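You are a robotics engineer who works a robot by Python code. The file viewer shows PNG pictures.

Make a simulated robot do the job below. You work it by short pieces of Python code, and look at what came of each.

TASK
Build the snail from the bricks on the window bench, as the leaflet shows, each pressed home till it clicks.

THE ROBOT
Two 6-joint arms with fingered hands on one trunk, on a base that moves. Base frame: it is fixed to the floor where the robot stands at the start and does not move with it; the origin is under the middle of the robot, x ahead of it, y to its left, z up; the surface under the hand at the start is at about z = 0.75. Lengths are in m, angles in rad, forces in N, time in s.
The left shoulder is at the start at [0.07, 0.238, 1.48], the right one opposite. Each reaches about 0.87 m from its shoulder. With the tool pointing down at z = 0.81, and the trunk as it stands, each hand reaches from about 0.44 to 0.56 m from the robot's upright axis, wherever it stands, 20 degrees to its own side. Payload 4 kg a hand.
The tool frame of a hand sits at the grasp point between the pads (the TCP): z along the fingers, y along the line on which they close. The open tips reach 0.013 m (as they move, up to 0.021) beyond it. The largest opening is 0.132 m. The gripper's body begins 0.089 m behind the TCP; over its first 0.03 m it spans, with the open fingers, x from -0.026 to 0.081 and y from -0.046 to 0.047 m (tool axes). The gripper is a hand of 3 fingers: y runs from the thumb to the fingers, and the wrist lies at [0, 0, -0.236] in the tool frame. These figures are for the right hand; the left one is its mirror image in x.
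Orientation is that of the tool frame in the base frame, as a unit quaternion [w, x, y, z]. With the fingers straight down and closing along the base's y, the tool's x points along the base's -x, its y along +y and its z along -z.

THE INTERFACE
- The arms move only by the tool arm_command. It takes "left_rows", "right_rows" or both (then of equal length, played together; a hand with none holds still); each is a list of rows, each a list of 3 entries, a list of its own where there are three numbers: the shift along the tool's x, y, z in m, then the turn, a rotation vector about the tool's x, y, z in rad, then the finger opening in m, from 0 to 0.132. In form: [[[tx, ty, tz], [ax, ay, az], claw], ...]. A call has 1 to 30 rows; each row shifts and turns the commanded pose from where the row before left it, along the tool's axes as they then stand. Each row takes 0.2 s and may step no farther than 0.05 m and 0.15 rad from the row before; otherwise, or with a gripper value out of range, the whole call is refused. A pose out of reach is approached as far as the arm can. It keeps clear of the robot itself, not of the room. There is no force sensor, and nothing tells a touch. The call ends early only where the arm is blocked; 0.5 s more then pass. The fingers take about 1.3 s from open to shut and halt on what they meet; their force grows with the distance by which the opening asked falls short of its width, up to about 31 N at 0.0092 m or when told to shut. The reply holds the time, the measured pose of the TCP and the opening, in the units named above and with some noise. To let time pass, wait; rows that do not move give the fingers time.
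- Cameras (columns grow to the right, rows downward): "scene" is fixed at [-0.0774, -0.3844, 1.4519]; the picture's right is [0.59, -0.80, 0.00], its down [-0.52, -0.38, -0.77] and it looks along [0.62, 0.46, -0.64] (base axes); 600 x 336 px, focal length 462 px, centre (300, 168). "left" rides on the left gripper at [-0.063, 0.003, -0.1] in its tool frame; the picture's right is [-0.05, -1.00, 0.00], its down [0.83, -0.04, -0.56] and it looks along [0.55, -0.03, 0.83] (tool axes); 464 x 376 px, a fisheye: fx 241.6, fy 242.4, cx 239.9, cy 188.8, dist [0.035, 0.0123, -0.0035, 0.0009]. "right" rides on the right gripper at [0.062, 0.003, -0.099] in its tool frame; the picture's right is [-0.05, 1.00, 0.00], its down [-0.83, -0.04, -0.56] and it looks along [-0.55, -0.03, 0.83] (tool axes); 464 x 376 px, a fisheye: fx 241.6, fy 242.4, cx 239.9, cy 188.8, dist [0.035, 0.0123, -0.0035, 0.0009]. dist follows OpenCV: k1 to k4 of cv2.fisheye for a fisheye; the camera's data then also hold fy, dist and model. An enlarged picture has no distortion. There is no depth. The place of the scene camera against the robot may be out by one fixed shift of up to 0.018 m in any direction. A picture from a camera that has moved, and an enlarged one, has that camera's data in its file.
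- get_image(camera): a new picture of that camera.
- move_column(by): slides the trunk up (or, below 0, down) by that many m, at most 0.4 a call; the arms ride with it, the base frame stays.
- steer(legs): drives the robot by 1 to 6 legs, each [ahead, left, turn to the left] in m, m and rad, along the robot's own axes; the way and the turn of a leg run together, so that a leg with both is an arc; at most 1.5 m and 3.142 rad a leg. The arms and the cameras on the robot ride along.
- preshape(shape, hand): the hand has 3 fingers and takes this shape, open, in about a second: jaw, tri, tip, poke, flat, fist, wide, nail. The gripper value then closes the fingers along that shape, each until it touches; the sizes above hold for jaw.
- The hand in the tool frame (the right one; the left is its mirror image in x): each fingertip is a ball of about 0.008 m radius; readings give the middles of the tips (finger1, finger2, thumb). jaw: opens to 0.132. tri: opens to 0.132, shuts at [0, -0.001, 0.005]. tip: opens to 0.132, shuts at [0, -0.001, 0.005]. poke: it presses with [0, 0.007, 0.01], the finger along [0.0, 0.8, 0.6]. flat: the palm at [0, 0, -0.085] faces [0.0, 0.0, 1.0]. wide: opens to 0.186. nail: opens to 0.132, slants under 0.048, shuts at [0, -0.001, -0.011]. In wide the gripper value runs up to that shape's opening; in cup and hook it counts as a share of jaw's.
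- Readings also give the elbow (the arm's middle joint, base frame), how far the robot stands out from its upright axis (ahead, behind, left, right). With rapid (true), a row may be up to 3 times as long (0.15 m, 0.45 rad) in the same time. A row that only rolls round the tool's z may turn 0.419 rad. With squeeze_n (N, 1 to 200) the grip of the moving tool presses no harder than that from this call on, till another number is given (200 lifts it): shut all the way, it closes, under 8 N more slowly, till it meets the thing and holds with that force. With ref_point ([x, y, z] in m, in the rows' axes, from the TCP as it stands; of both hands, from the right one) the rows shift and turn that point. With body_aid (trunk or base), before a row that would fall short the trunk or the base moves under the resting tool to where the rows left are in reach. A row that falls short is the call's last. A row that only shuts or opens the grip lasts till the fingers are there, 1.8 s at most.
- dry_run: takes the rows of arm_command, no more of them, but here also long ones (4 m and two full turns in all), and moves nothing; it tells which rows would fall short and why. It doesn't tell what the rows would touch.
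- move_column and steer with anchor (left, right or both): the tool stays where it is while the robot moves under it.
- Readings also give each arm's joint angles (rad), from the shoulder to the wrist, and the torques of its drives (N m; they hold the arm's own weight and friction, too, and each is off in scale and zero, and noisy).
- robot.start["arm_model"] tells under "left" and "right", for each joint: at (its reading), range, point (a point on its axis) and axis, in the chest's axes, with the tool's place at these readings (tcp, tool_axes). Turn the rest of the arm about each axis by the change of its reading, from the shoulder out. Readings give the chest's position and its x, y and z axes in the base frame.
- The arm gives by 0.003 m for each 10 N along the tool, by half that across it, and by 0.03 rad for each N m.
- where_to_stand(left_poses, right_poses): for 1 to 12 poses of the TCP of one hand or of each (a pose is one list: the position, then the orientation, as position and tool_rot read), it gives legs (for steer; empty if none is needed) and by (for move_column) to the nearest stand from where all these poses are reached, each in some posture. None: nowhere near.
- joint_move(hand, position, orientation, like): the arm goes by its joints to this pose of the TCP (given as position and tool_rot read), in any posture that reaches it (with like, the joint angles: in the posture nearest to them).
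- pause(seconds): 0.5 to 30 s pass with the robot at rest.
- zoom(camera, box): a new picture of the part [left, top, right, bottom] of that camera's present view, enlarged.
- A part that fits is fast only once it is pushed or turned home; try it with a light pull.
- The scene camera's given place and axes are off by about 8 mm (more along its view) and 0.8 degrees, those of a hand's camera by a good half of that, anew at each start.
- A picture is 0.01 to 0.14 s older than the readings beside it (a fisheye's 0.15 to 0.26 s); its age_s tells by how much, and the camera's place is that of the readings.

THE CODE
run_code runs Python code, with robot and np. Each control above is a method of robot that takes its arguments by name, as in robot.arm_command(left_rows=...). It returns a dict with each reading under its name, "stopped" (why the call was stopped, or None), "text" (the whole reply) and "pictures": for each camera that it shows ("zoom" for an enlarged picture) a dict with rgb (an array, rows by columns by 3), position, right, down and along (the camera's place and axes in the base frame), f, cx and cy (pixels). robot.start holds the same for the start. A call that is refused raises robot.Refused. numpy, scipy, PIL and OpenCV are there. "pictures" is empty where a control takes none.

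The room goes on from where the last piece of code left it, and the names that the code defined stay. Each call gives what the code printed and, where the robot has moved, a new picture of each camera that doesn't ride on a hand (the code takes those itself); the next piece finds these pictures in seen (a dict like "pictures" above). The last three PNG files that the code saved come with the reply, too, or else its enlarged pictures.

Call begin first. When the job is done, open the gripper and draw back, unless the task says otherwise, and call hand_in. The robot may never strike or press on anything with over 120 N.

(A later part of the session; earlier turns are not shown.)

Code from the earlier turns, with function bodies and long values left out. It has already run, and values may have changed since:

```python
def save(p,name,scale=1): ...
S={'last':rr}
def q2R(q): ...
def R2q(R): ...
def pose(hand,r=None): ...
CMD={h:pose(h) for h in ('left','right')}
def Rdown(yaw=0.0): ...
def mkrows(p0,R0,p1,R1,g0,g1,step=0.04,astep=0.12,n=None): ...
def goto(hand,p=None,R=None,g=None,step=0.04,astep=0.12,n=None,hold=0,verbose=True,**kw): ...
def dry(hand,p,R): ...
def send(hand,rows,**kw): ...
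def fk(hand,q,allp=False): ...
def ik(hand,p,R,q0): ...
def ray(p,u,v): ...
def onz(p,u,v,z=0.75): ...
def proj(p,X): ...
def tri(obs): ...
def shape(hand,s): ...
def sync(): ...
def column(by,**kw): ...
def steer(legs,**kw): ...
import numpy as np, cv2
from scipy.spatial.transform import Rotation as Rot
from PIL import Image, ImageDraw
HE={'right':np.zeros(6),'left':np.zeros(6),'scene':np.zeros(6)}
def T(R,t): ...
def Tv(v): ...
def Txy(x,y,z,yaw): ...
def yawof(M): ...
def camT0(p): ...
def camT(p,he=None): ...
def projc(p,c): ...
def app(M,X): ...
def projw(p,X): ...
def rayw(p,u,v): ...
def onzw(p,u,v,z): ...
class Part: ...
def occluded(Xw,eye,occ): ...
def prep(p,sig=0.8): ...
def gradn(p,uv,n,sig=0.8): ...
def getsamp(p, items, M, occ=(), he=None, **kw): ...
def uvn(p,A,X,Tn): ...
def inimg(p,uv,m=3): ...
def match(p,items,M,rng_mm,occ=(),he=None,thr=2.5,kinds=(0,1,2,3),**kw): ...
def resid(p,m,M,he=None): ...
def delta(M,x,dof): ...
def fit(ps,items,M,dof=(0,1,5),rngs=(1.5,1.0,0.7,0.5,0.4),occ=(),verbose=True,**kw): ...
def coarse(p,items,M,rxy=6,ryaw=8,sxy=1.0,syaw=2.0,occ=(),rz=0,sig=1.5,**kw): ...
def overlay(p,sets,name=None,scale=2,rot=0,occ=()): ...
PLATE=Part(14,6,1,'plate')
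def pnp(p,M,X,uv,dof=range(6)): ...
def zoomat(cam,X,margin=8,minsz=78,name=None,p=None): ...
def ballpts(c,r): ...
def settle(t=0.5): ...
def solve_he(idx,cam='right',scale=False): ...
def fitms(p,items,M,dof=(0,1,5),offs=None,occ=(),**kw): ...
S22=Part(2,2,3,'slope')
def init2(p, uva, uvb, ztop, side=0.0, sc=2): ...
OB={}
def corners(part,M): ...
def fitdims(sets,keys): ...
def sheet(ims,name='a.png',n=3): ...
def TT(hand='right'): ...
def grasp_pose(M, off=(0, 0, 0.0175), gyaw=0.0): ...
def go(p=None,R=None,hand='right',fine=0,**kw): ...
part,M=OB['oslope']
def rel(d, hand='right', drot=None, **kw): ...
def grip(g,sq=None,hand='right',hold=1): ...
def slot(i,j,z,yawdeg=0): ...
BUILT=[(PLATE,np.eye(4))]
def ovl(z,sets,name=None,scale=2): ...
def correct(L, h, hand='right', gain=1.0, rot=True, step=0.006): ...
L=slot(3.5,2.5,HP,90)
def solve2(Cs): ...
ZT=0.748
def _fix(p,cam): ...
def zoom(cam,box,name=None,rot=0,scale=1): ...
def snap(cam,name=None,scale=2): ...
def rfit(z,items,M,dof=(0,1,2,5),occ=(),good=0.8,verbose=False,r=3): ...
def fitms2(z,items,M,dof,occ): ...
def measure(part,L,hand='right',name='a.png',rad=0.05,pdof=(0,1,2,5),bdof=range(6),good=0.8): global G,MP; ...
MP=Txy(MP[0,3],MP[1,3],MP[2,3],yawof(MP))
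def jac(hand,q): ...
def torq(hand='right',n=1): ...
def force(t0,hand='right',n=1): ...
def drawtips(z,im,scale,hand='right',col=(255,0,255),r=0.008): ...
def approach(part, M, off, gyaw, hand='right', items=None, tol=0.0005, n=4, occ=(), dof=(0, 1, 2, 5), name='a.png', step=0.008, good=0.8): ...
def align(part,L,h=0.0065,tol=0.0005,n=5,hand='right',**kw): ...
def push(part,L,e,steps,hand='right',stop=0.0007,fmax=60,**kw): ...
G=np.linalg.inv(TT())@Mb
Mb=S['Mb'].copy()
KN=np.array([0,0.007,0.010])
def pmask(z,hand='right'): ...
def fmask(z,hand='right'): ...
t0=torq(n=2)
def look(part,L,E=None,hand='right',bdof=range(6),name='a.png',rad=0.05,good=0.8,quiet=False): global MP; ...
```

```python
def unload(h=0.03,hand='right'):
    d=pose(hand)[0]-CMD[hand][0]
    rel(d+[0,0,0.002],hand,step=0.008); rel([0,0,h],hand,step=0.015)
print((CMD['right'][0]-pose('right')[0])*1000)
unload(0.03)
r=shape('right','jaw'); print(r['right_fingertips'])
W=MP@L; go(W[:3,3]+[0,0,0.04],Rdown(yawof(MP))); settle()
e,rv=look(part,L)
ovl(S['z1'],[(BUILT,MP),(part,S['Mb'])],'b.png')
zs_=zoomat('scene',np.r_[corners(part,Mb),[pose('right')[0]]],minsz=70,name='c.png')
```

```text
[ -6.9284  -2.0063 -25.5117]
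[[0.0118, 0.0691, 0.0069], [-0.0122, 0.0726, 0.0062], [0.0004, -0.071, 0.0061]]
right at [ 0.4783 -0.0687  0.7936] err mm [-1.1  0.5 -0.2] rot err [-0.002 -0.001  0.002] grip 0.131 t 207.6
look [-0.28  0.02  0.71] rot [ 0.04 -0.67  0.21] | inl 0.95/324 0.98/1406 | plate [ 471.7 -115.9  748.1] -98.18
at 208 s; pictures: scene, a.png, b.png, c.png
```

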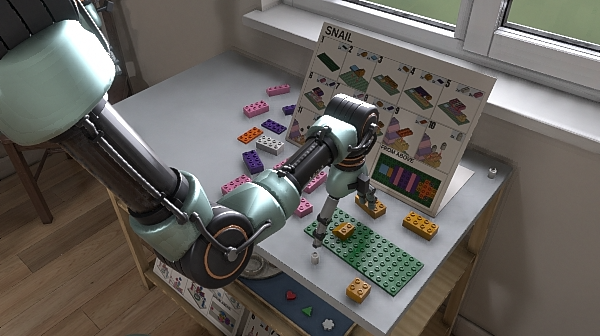

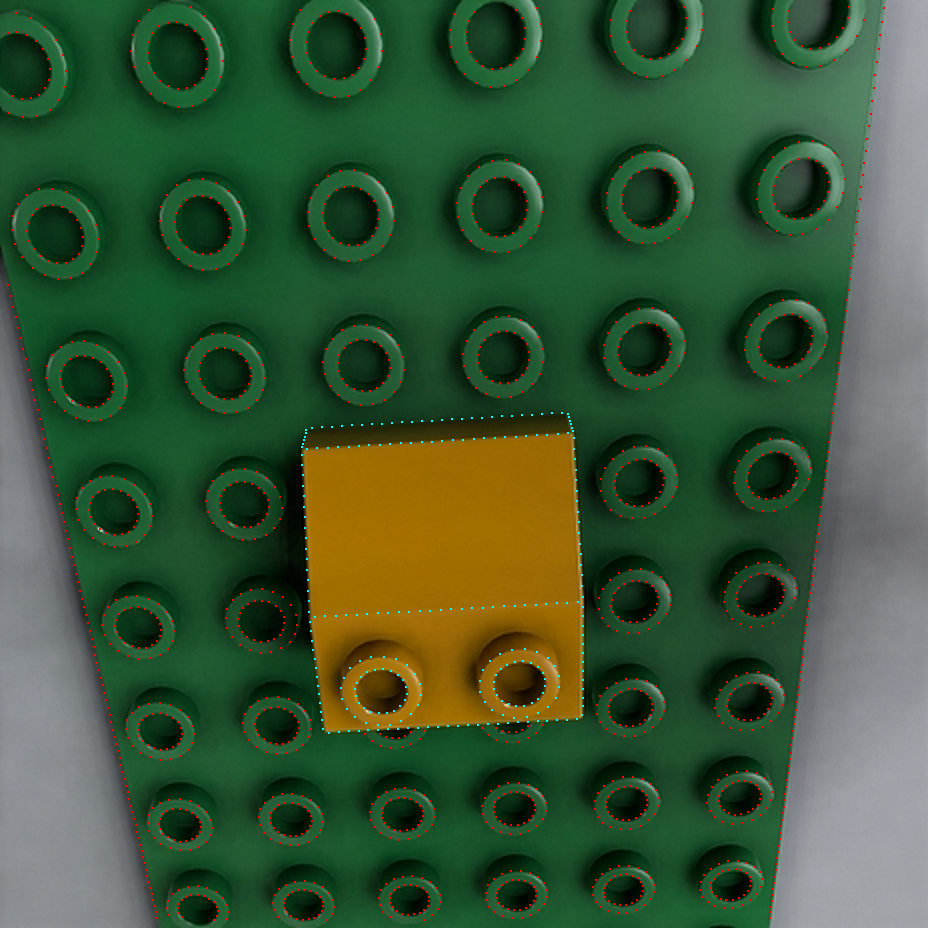

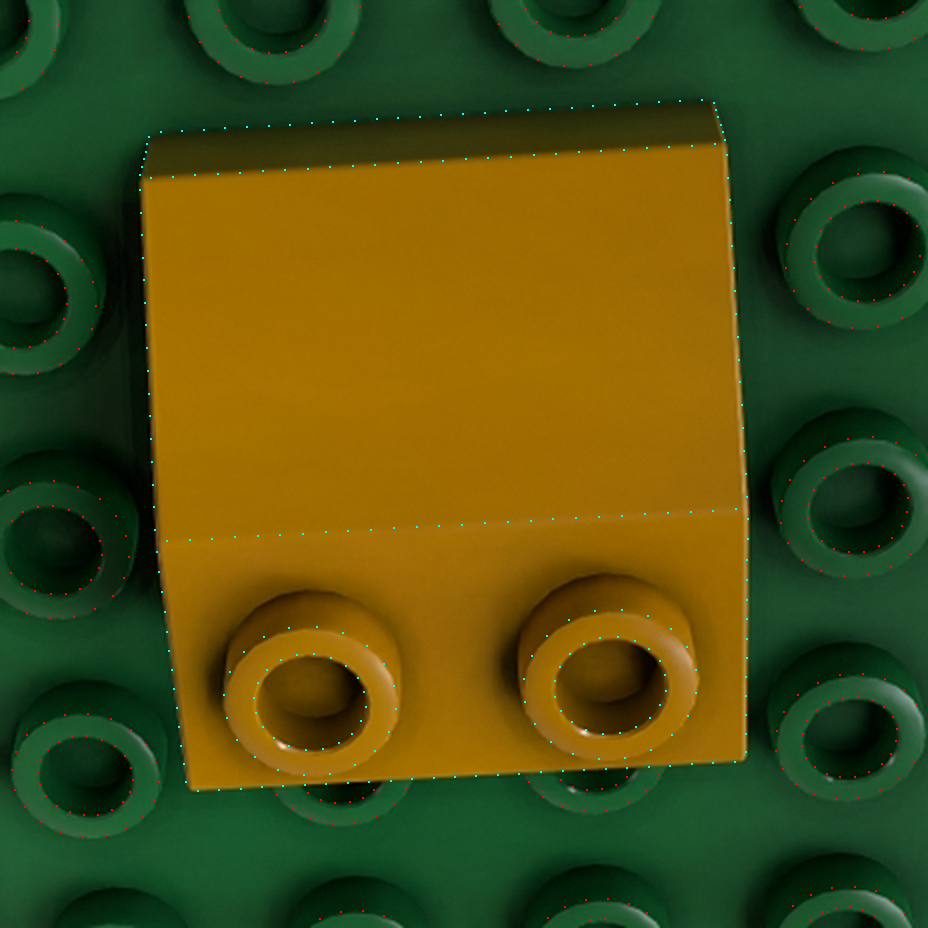

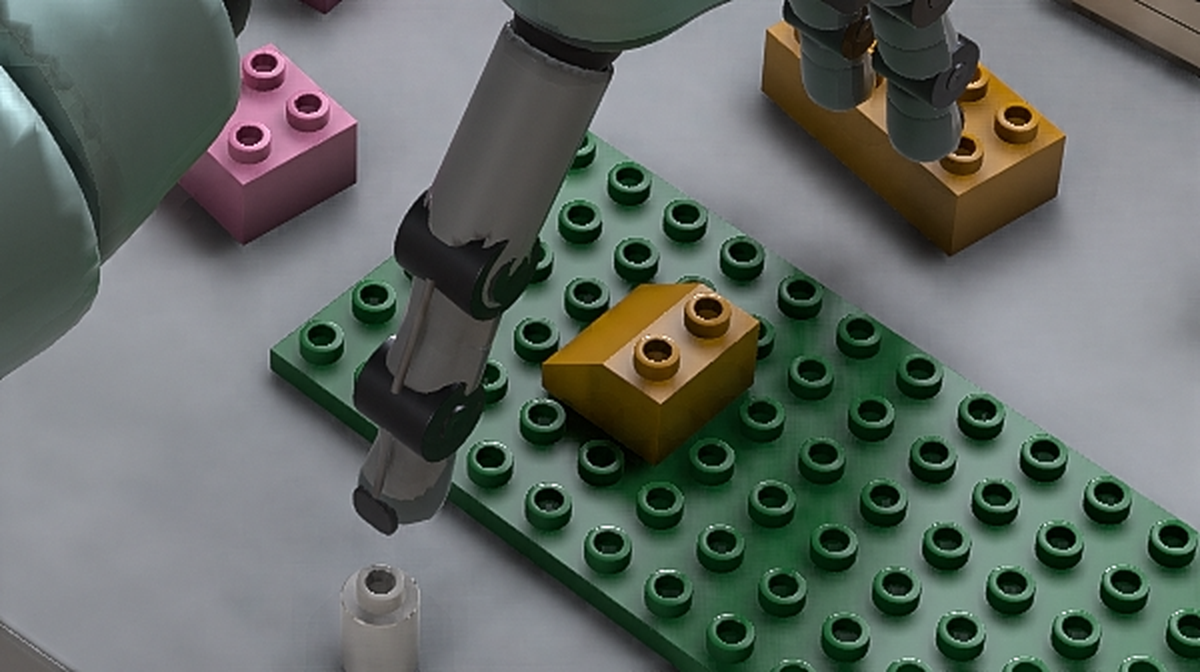

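```python
for dof in ((2,),(2,3,4)):
    M1=fit([S['z1'],S['z2']],part,MP@L,dof=dof,verbose=False); E=np.linalg.inv(MP@L)@M1; print(dof,E[:3,3]*1000,np.degrees(Rot.from_matrix(E[:3,:3]).as_rotvec()),fit.q)
grip(0.03,12)
rel([0,0,0.05]); settle()
zs_=zoomat('scene',corners(PLATE,MP),margin=12,name='c.png')
```

```text
(2,) [ 0.     -0.     -0.0217] [ 0.  0. -0.] {'med': 0.07179967231732604, 'inl': 0.8611111111111112, 'n': 324}
(2, 3, 4) [-0.0003  0.0003  0.23  ] [-0.6354  0.1    -0.0007] {'med': 0.06916738230967495, 'inl': 0.8827160493827161, 'n': 324}
grip 0.0298 [[11.8, 21.9, 5.3], [-12.0, 21.6, 5.0], [-0.3, -24.4, 4.0]]
at 212 s; pictures: scene, c.png
```

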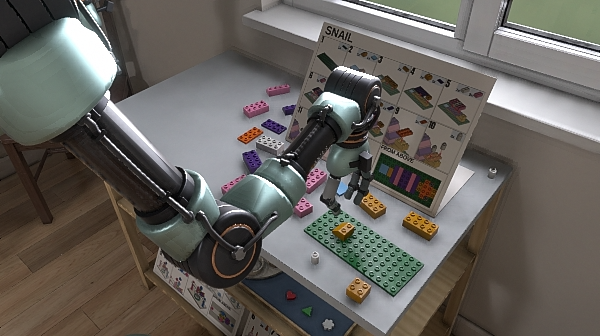

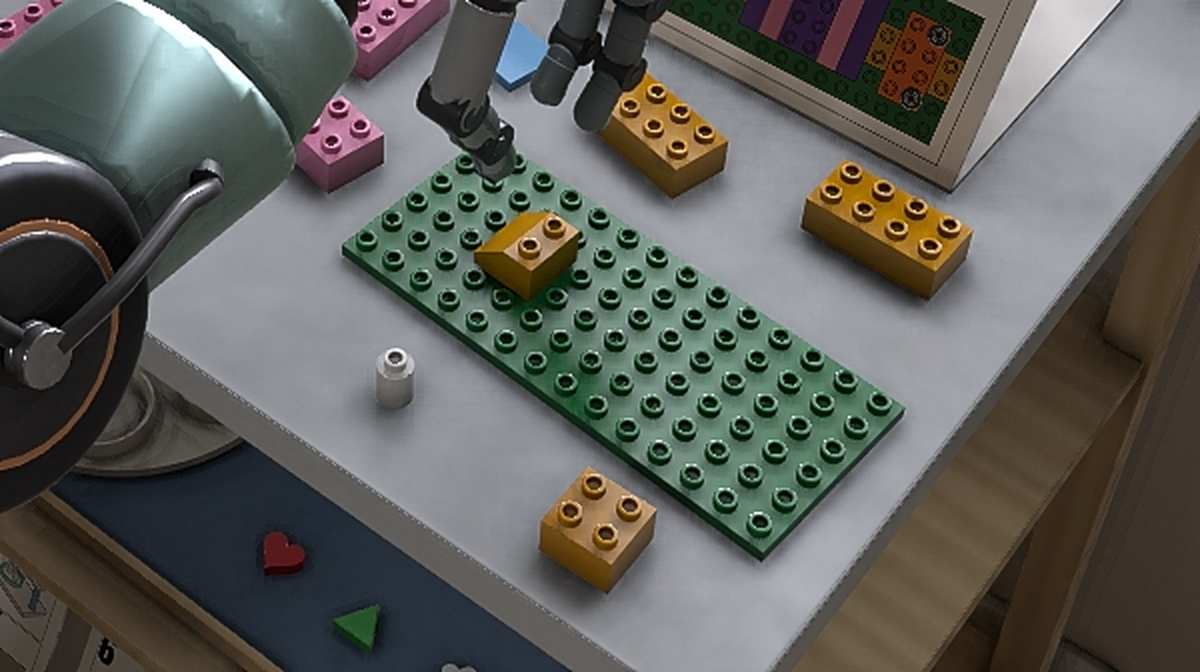

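```python
X=np.array([[-6.5*.016,-2.5*.016,.0104],[6.5*.016,-2.5*.016,.0104],[6.5*.016,2.5*.016,.0104]]); uv=(np.array([[366,236],[759,520],[880,400]])+.5)/2-.5
M1=pnp(zs_,MP,X,uv,dof=(0,1,2,5)); M1=fit(zs_,PLATE,M1,dof=range(6),occ=[(part,M1@L)],rngs=(1.5,1,.8,.6,.6))
# fold into the scene camera's correction
Cn=MP@np.linalg.inv(M1)@camT(zs_); H=np.linalg.inv(camT0(zs_))@Cn
HE['scene']=np.r_[H[:3,3],Rot.from_matrix(H[:3,:3]).as_rotvec()]; print(HE['scene'])
def scenecheck(items,name='c.png',dof=(2,),minsz=100):
    # items: list of (part,L) to be checked; BUILT is the reference
    z=zoomat('scene',np.vstack([corners(q,MP@l) for q,l in items]),minsz=minsz)
    ref=[b for b in BUILT if not any(b[0] is q and np.allclose(b[1],l) for q,l in items)]
    M=rfit(z,ref,MP,dof=(0,1,5),occ=[(q,MP@l) for q,l in items],good=0.5); print('scene plate',np.round(M[:3,3]*1000,1),'inl %.2f'%fit.q['inl']); sets=[(ref,M)]
    for k,(q,l) in enumerate(items):
        occ=[(a,M@b) for a,b in ref]+[(a,M@b) for k2,(a,b) in enumerate(items) if k2!=k]
        best=None
        for z0 in (0,0.0015,0.003):
            M1=fit(z,q,M@l@Txy(0,0,z0,0),dof=dof,occ=occ,verbose=False,rngs=(1.2,.8,.6))
            if best is None or fit.q['inl']>best[0]: best=(fit.q['inl'],M1,fit.q['n'])
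        E=np.linalg.inv(M)@best[1]; print('   scene: height %.2f'%((E[2,3]-l[2,3])*1000),'tilt',np.round(np.degrees(Rot.from_matrix(E[:3,:3]@l[:3,:3].T).as_rotvec()),2),'inl %.2f/%d'%(best[0],best[2])); sets.append((q,best[1]))
    if name: ovl(z,sets,name)
    return z
z=scenecheck([(part,L)],dof=(2,3,4))
```

```text
fit [ 470.62 -127.84  752.61] yaw -98.38 tilt [-0.84  0.41] med 0.287 inl 0.40 n 3023
[ 0.0046 -0.0098  0.0088 -0.0077 -0.0132  0.0104]
scene plate [ 471.8 -116.   748.1] inl 0.63
   scene: height -0.09 tilt [-0.29  0.1   0.  ] inl 0.67/192
at 212 s; pictures: c.png
```

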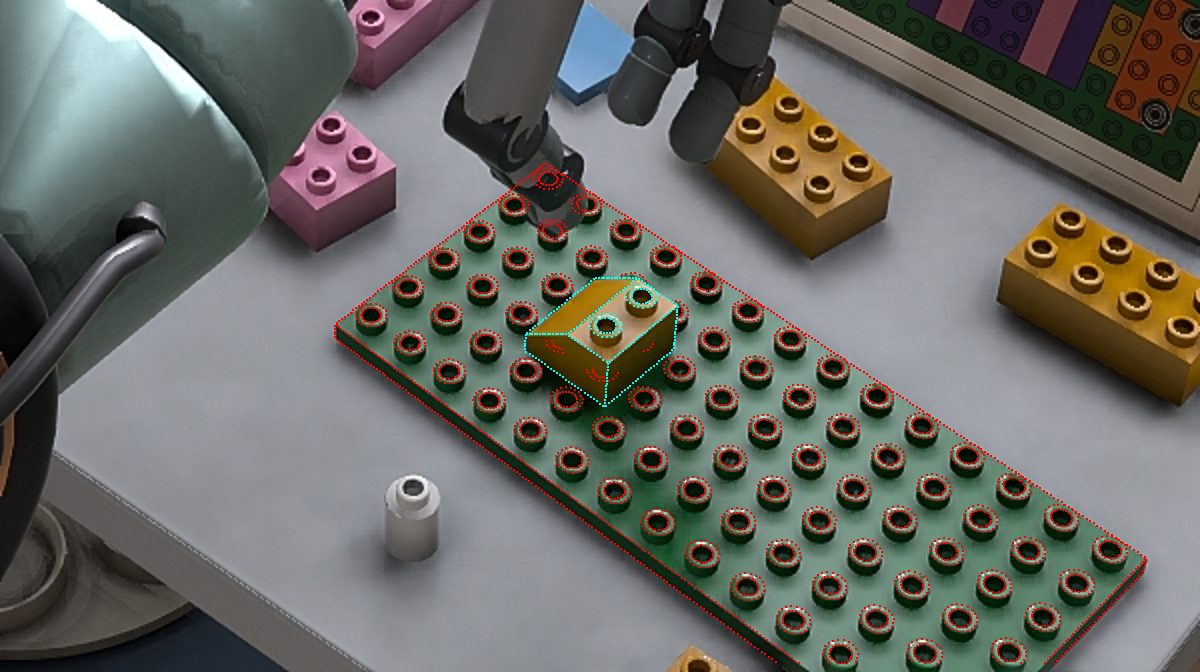

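```python
BUILT.append((S22,L)); 
r=go([0.50,-0.03,0.86],Rdown(np.radians(-106.3)))
column(-0.05)
part,M=OB['tile']
gp,gR=grasp_pose(M,(0,0,0.0175),np.radians(180)); print(gp,np.degrees(yawof(T(gR,gp)))-180)
r=go([0.575,0.01,0.805],gR,g=0.042); settle()
p=snap('right','r.png')
```

```text
right at [ 0.5006 -0.0293  0.8615] err mm [0.6 0.7 1.5] rot err [ 0.001 -0.002 -0.007] grip 0.0295 t 213.4
chest [0.0029, 0.2588, 1.2714] stopped None R [0.5, -0.0303, 0.8111] L [0.4775, 0.6768, 0.8621]
[0.5877 0.0095 0.7653] -106.26232667760594
right at [0.5745 0.0107 0.8047] err mm [-0.5  0.7 -0.3] rot err [-0.006  0.001  0.003] grip 0.0411 t 215.8
at 216 s; pictures: scene, r.png
```

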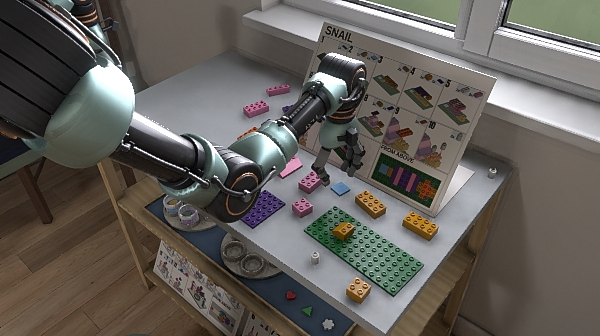

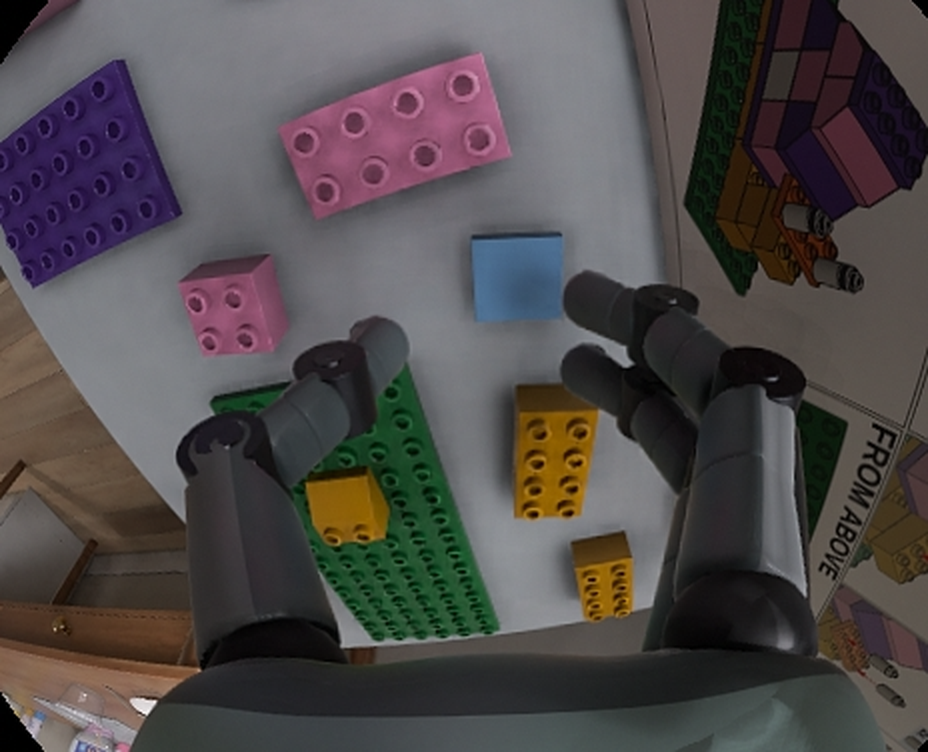

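```python
print([onzw(p,u/2,v/2,ZT).round(4) for u,v in ((630,10),(655,150),(668,280))])
M=approach(part,M,(0,0,0.035),np.radians(180),n=1)
t0=torq(n=2)
M=approach(part,M,(0,0,0.0185),np.radians(180),n=2,tol=0.0006)
print(force(t0).round(1))
p=snap('right','r.png'); zs_=zoomat('scene',np.r_[corners(part,M),[pose('right')[0]]],minsz=70,name='c.png')
```

```text
[array([0.6498, 0.0845, 0.748 ]), array([0.6462, 0.0368, 0.748 ]), array([ 0.6418, -0.0131,  0.748 ])]
  to go [ 12.   -2.8 -19.9] [ 0.3 -0.  -0.4] inl 1.00/76
  to go [-0.5  0.1 -1.8] [-0.4 -0.   0.2] inl 1.00/81
  to go [ -0.3  -0.1 -18.1] [-0.4 -0.   0.1] inl 0.99/81
  to go [ 0.  -0.3 -0.6] [ 0.3 -0.   0. ] inl 1.00/81
[ 0.  -0.1 -0.1]
at 220 s; pictures: scene, a.png, r.png, c.png
```

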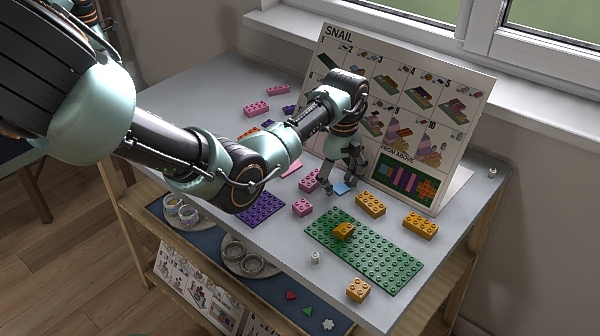

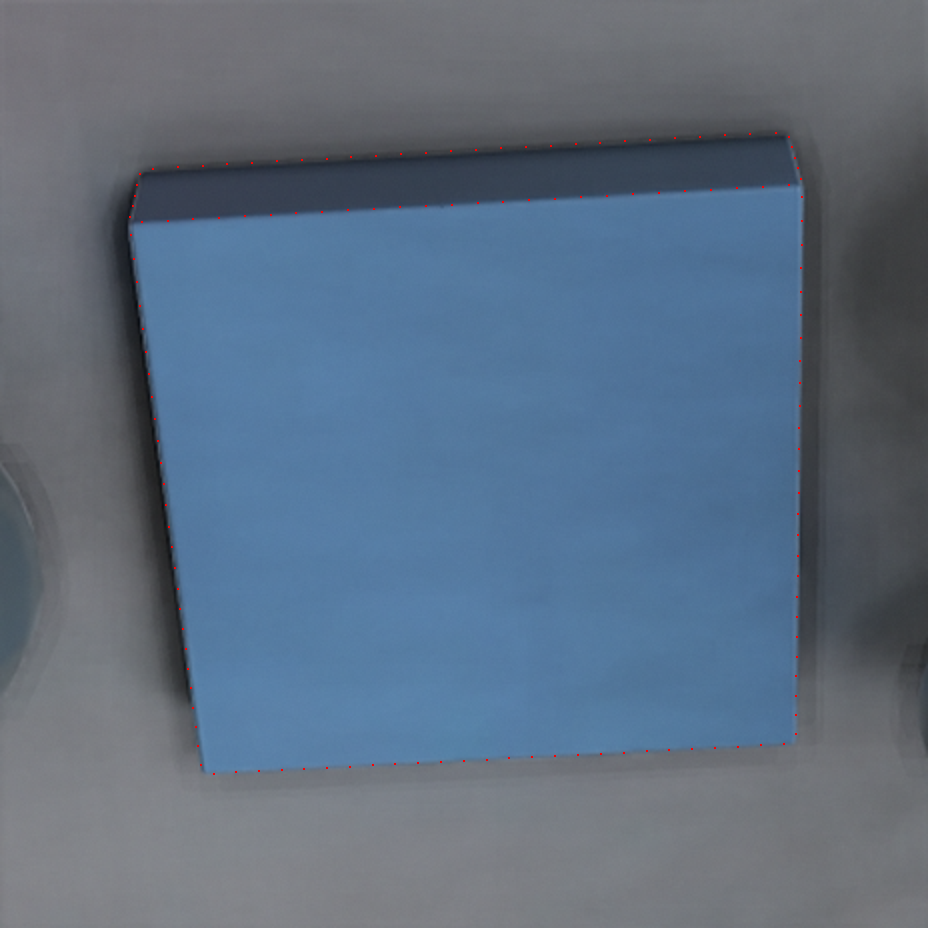

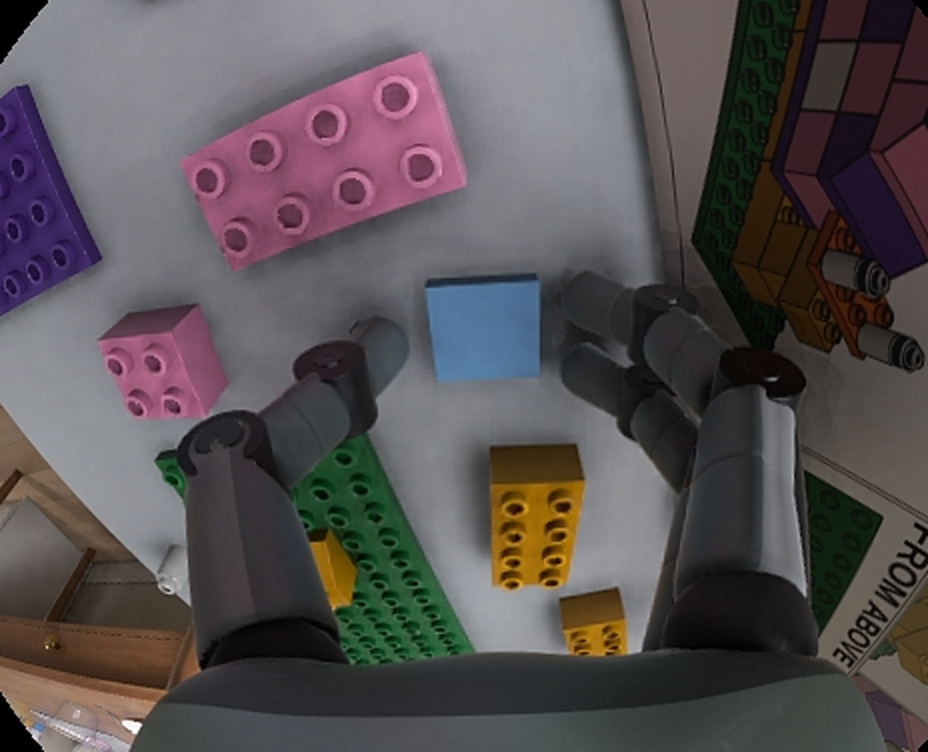

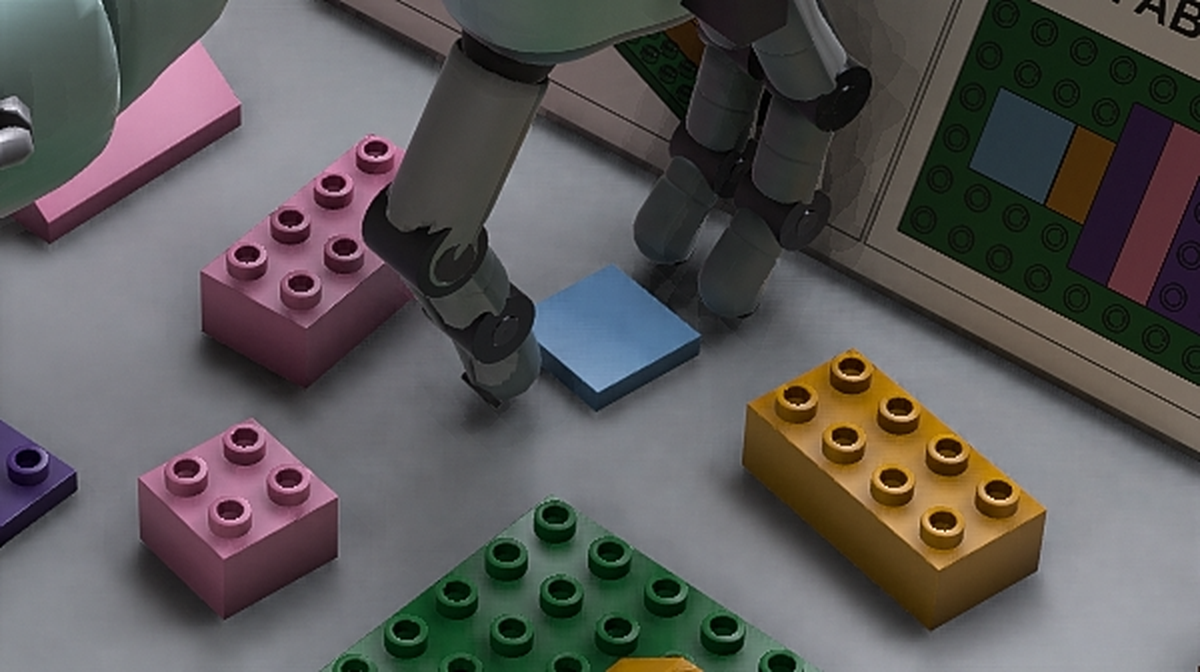

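```python
def intool(part,M,hand='right',dof=range(6),name='a.png',good=0.8):
    global G
    z=fmask(zoomat(hand,corners(part,M)),hand); M=rfit(z,part,M,dof=dof,good=good); G=np.linalg.inv(TT(hand))@M
    print('in tool',np.round(G[:3,3]*1000,1),'tilt',np.round(np.degrees(G[:2,2]),1),'yaw %.1f'%np.degrees(np.arctan2(G[1,0],G[0,0])),'world',np.round(M[:3,3]*1000,1),'inl %.2f/%d'%(fit.q['inl'],fit.q['n']))
    if name: ovl(z,[(part,M)],name)
    return M
for k in range(4):
    rel([0,0,-0.0012]); settle(); M=intool(part,M,dof=(0,1,2,5)); F=force(t0,n=2); print(F.round(1))
    if F[2]>1.5: break
```

```text
in tool [-0.2 -0.1 18.1] tilt [-0.3  0. ] yaw -0.0 world [586.9   8.7 747.6] inl 0.99/81
[-0.2  0.1  0.2]
in tool [-0.1 -0.4 16.7] tilt [-0.3  0. ] yaw -0.1 world [588.1   7.9 748.3] inl 0.99/81
[-0.2  0.2  1.2]
in tool [-0.  -0.6 16.3] tilt [-0.4  0.1] yaw -0.1 world [588.3   7.9 748.5] inl 0.98/81
[-0.1 -0.1  2.4]
at 224 s; pictures: scene, a.png
```

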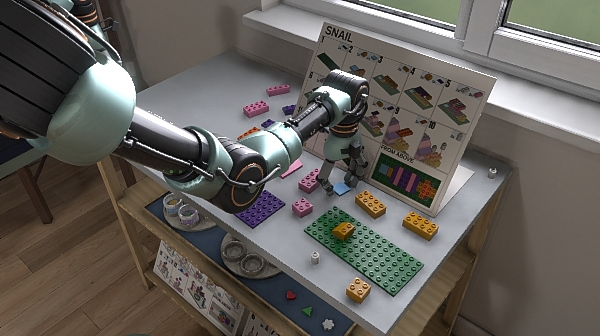

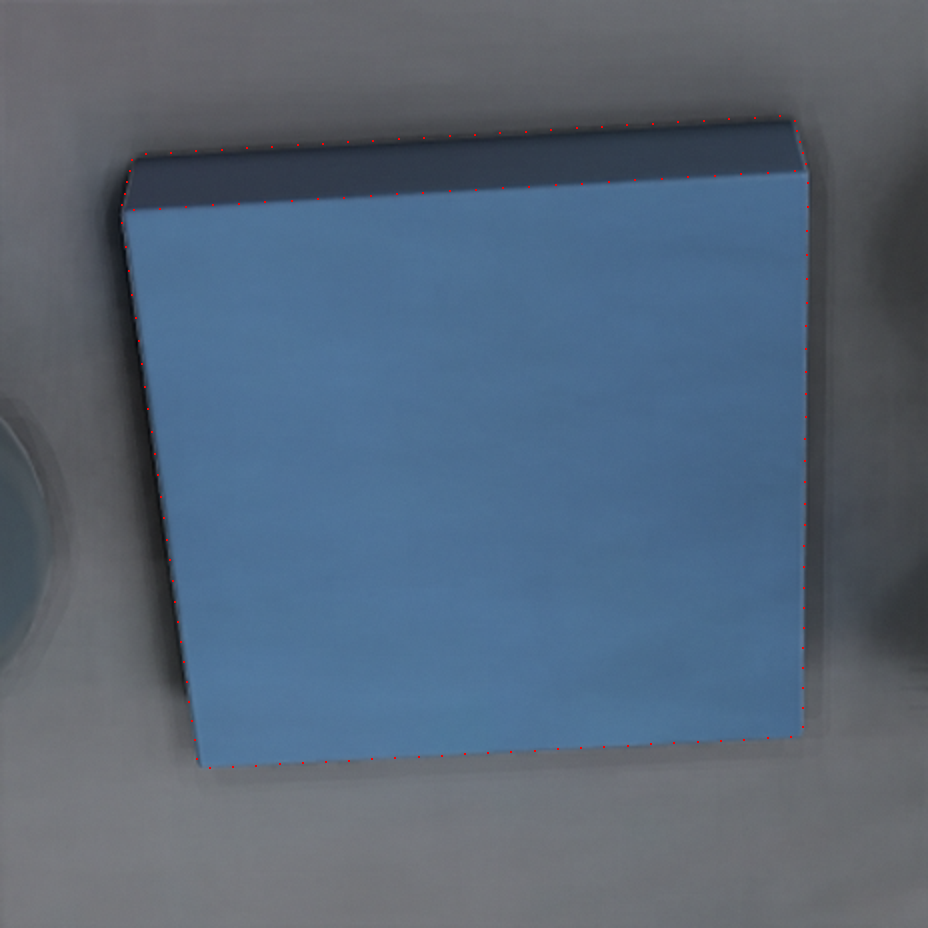

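```python
rel([0,0,0.001]); settle()
grip(0.0,5); settle(); M=intool(part,M)
rel([0,0,0.008],step=0.004); settle(); M=intool(part,TT()@G)
zs_=zoomat('scene',np.r_[corners(part,M),[pose('right')[0]]],minsz=70,name='c.png')
```

```text
grip 0.0261 [[11.2, 20.8, 5.1], [-12.2, 21.1, 5.5], [0.4, -19.7, 4.1]]
in tool [ 0.4  0.6 17.5] tilt [-0.2 -1. ] yaw -0.5 world [588.    8.1 747.5] inl 0.96/54
in tool [ 2.6  1.7 18.3] tilt [ 0.7 -0.7] yaw 0.0 world [588.5   9.7 754. ] inl 0.87/46
at 228 s; pictures: scene, a.png, c.png
```

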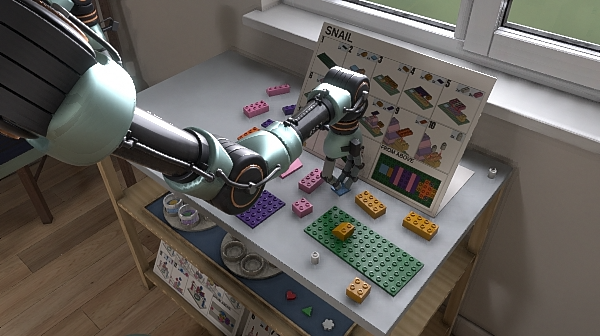

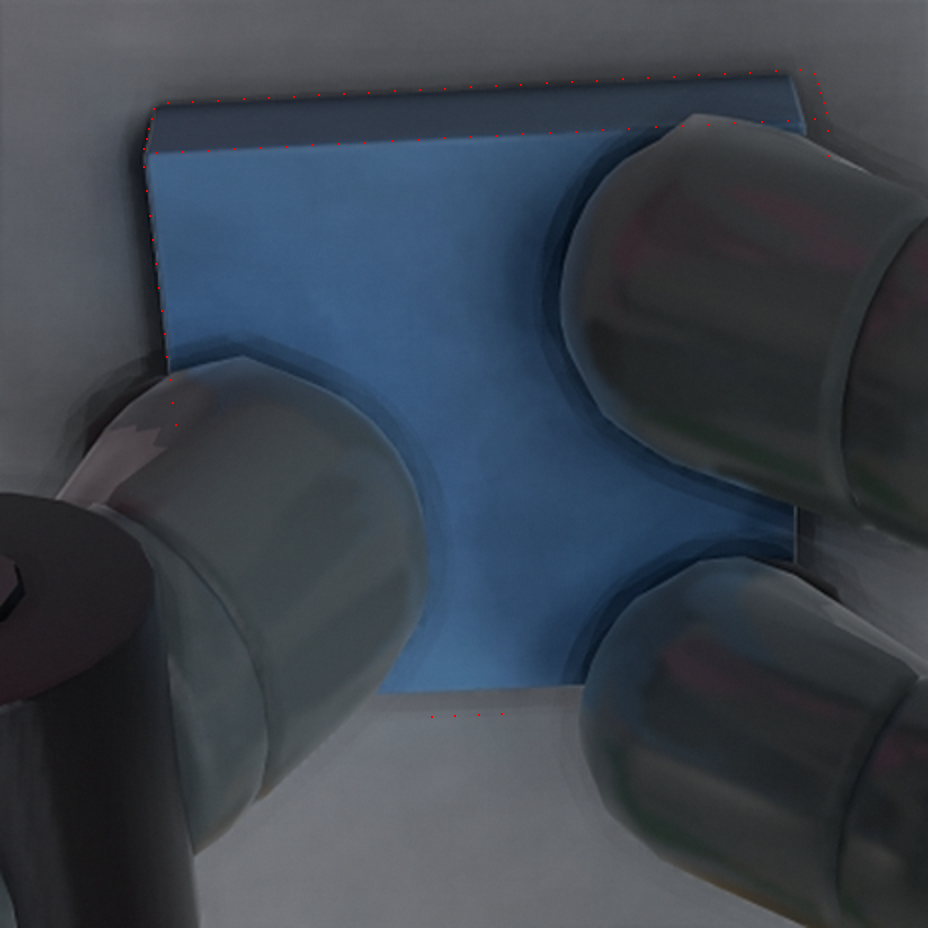

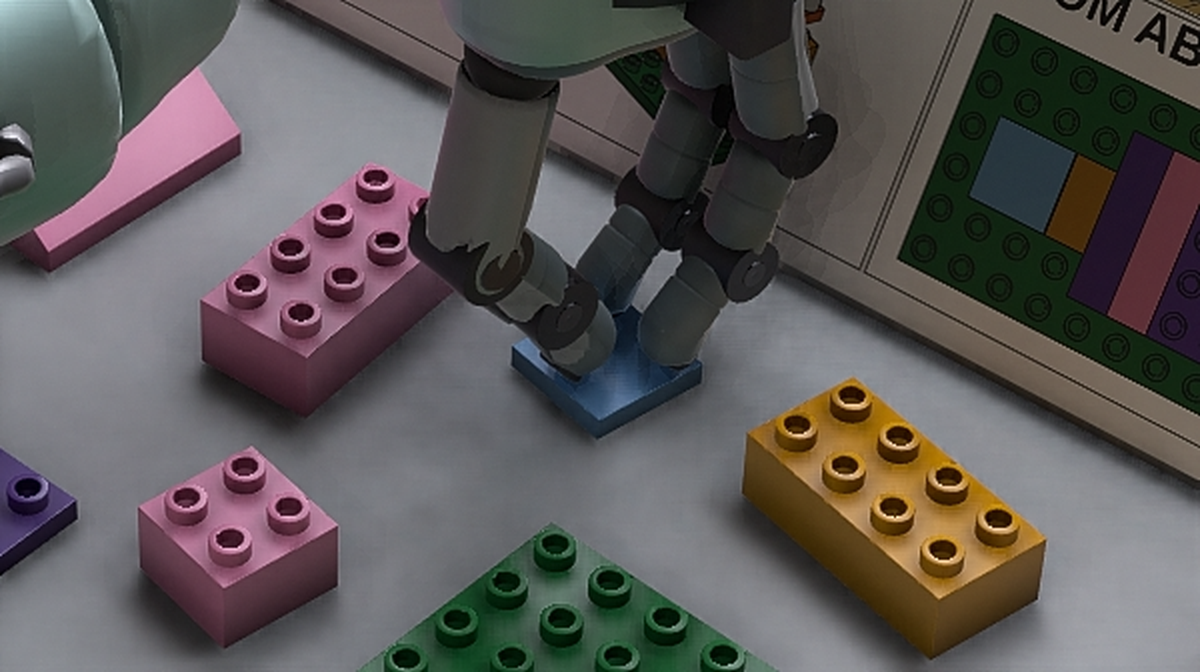

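```python
grip(0.042); settle()
M=Txy(0.588,0.008,ZT,np.radians(73.7))
M=approach(part,M,(0,0,0.0175),np.radians(180),n=2,tol=0.0007)
Rt=pose('right')[1]
rel(Rt@np.array([0,-0.020,0]),step=0.004); settle()
rel(Rt@np.array([0,0.005,0]),step=0.004); rel([0,0,0.04],step=0.01); settle()
M=M.copy(); M[:3,3]+=Rt@np.array([0,-0.013,0])
z=zoomat('right',corners(part,M)); M=rfit(z,part,M,verbose=True,r=5); ovl(z,[(part,M)],'a.png')
rel([-0.03,0,0.03]); r=shape('right','nail'); grip(0.042,5); settle()
p=snap('right'); im=Image.fromarray(p['rgb']).resize((928,752)); drawtips(p,im,2).save('r.png')
zs_=zoomat('scene',ballpts(pose('right')[0],0.05),minsz=70,name='c.png')
```

```text
grip 0.0427 [[12.1, 29.1, 4.8], [-11.7, 28.8, 5.1], [-0.2, -29.9, 3.9]]
  to go [ 0.8  0.4 -6. ] [ 0.3 -0.  -0.4] inl 0.99/81
  to go [ 0.2 -0.7  0.3] [-0.3  0.  -0.4] inl 1.00/81
  to go [-0.3 -0.6 -0.2] [0.  0.2 0.4] inl 0.99/81
fit [575.33  12.72 749.15] yaw 71.85 tilt [0. 0.] med 0.046 inl 1.00 n 81
grip 0.0414 [[12.1, 27.8, -11.3], [-11.0, 29.2, -11.2], [-0.6, -30.3, -12.2]]
at 241 s; pictures: scene, a.png, r.png, c.png
```

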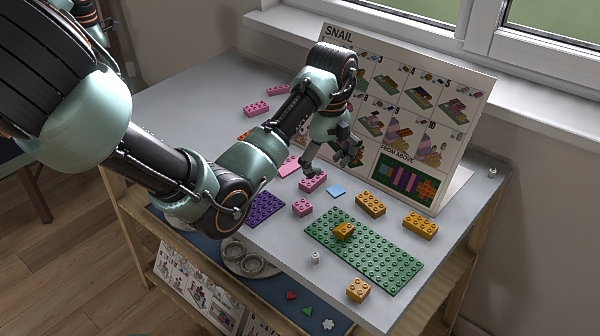

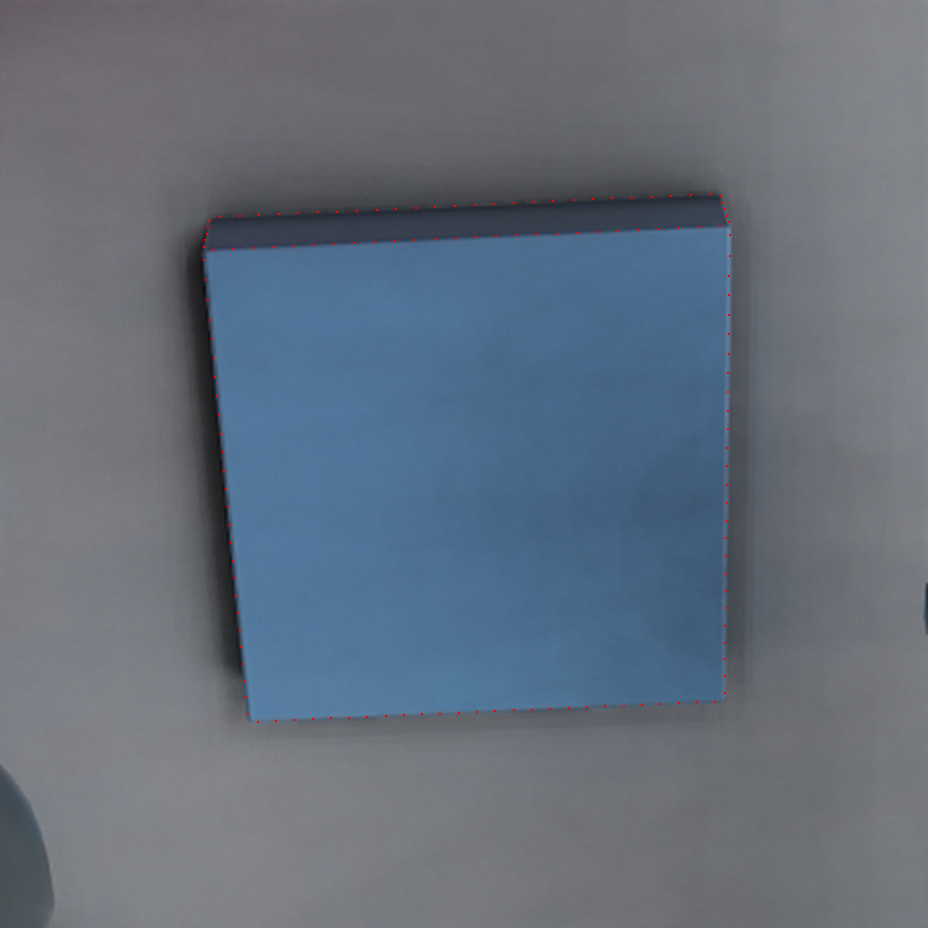

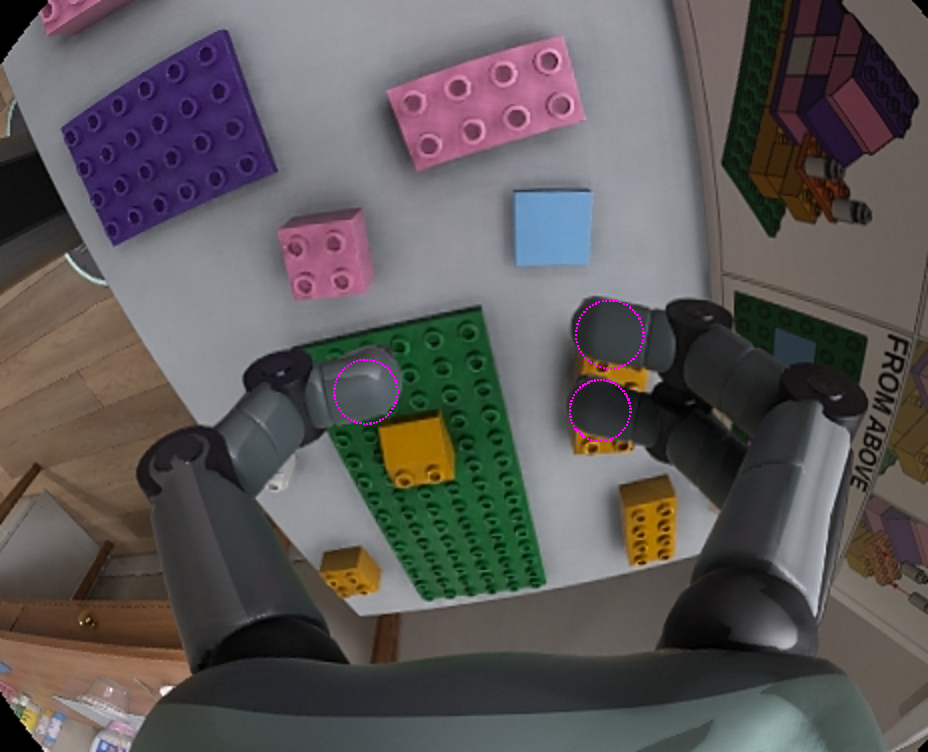

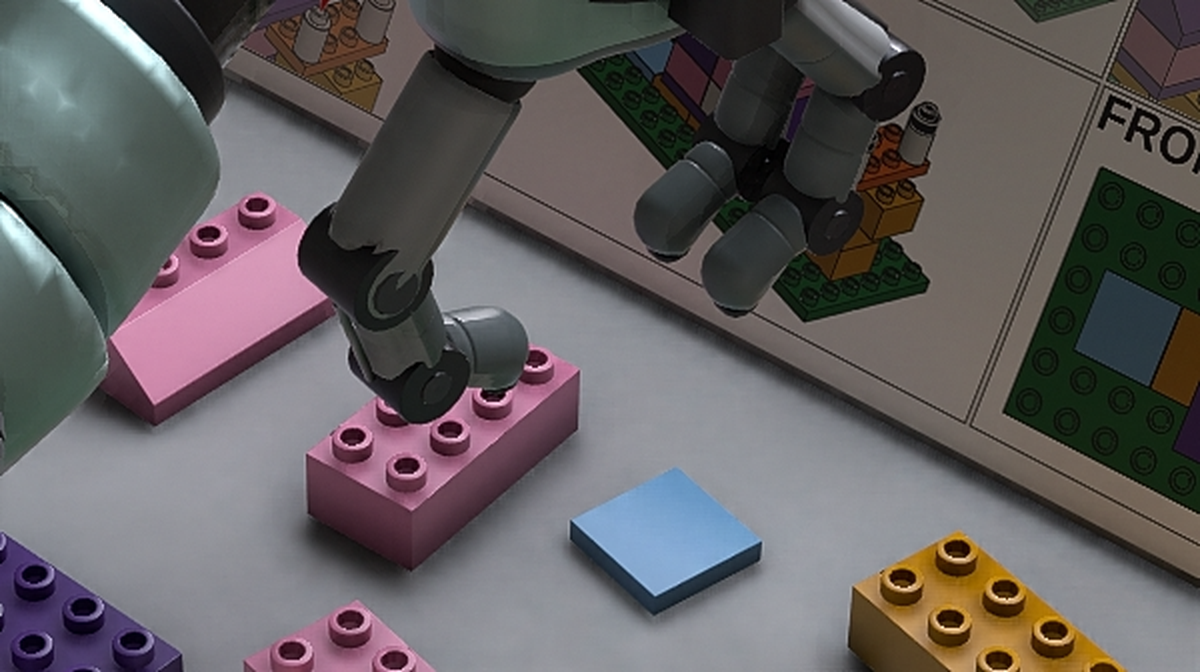

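```python
gp,gR=grasp_pose(M,(0,0,0.03),np.radians(180))
r=go(gp+[0,0,0.02],gR); settle()
M=approach(part,M,(0,0,0.02),np.radians(180),n=1)
t0=torq(n=2)
M=approach(part,M,(0,0,0.004),np.radians(180),n=2,tol=0.0007)
print(force(t0).round(1))
for k in range(6):
    rel([0,0,-0.0012]); settle(); M=intool(part,M,dof=(0,1,2,5)); F=force(t0,n=2); print(F.round(1))
    if F[2]>1.5: break
zs_=zoomat('scene',ballpts(pose('right')[0],0.05),minsz=70,name='c.png')
```

```text
right at [0.5745 0.0129 0.8004] err mm [-0.8  0.2  1.2] rot err [-0.002  0.006  0.003] grip 0.0416 t 242.3
  to go [  0.6  -0.5 -31.8] [ 0.1 -0.2 -0.2] inl 1.00/81
  to go [-1.3  0.6  0.9] [-0.1  0.2  0.3] inl 1.00/81
  to go [ -1.2   0.5 -15. ] [-0.1  0.2  0.4] inl 0.99/81
  to go [ 0.8 -0.6 -0. ] [-0.1 -0.2 -0.2] inl 0.99/81
  to go [-0.1  0.1 -0.3] [-0.1 -0.2 -0.3] inl 0.99/81
[-0.1  0.1 -0.3]
in tool [ 0.3 -0.3  2.6] tilt [ 0.  -0.3] yaw 0.2 world [575.1  12.7 747.8] inl 0.99/81
[-0.2  0.   0.2]
in tool [-0.3  0.2  0.9] tilt [-0.  -0.2] yaw 0.3 world [575.5  12.7 747.6] inl 0.99/81
[-0.3  0.1  0.2]
in tool [-0.3 -0.4  0.3] tilt [0. 0.] yaw 0.3 world [574.2  13.7 748.1] inl 1.00/81
[-0.1 -0.1  0. ]
in tool [-0.2 -0.5 -0.8] tilt [0. 0.] yaw 0.3 world [575.1  12.4 748.2] inl 0.99/81
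[-0.3  0.3 -0. ]
in tool [-0.2 -0.7 -1.1] tilt [0. 0.] yaw 0.3 world [575.1  12.4 748.2] inl 0.99/81
[-0.4 -0.   2.4]
at 255 s; pictures: scene, a.png, c.png
```

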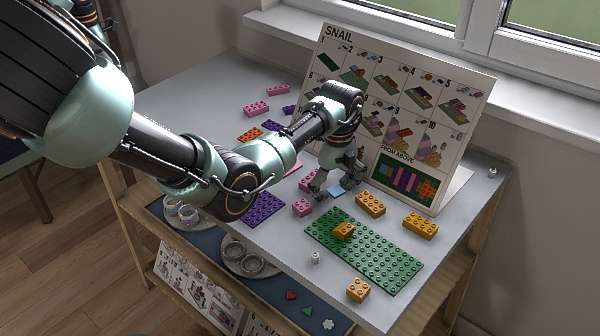

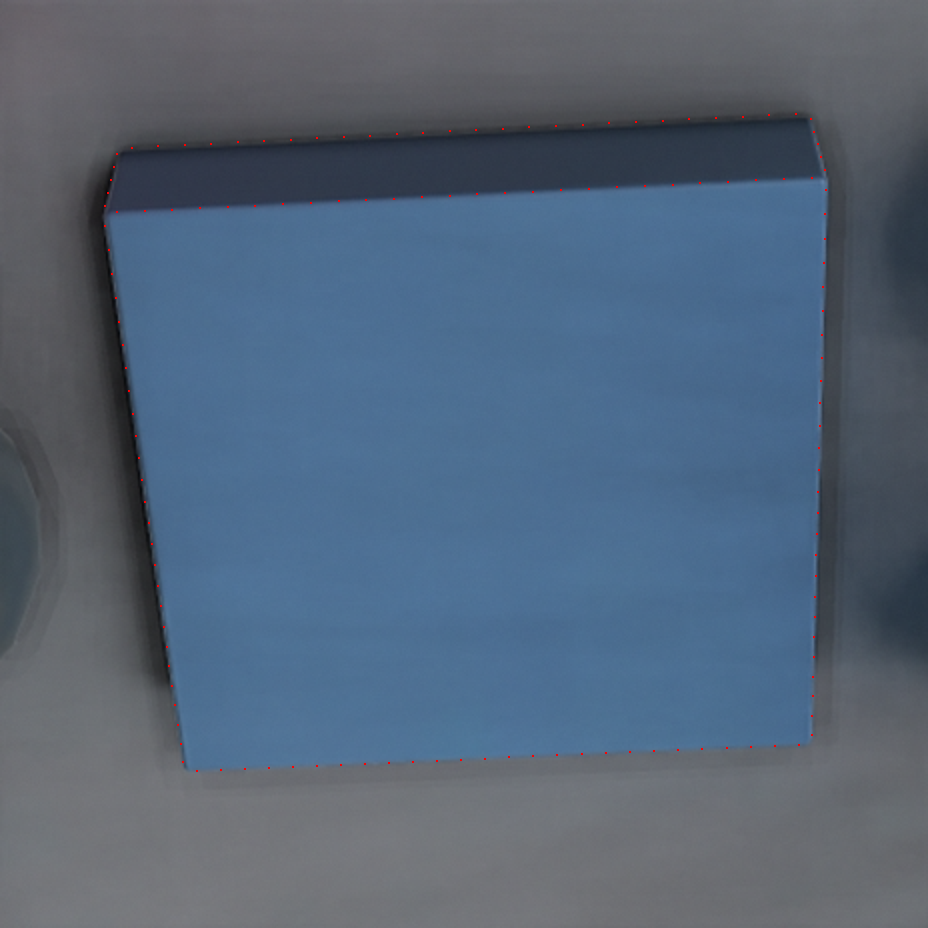

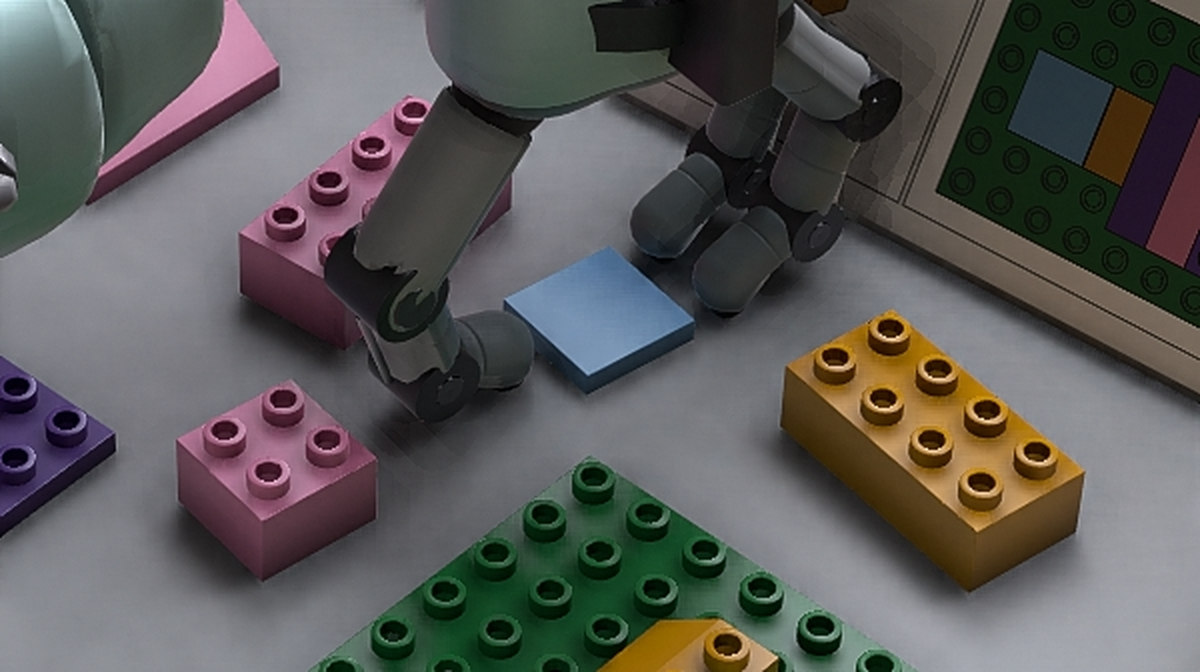

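```python
rel([0,0,0.0006]); 
grip(0.0,5); settle(); M=intool(part,M)
rel([0,0,0.016],step=0.008); settle(); M=intool(part,TT()@G)
zs_=zoomat('scene',ballpts(pose('right')[0],0.05),minsz=70,name='c.png')
```

```text
grip 0.0281 [[11.9, 21.2, -11.1], [-12.6, 21.6, -11.0], [-0.5, -24.2, -12.5]]
in tool [-0.1 -1.4 -0.3] tilt [ 0.7 -0.9] yaw -0.1 world [573.6  11.8 747.4] inl 0.90/60
in tool [ 0.3 -1.4  1. ] tilt [ 0.1 -3.1] yaw 0.4 world [573.9  12.6 761.9] inl 0.97/63
at 258 s; pictures: scene, a.png, c.png
```

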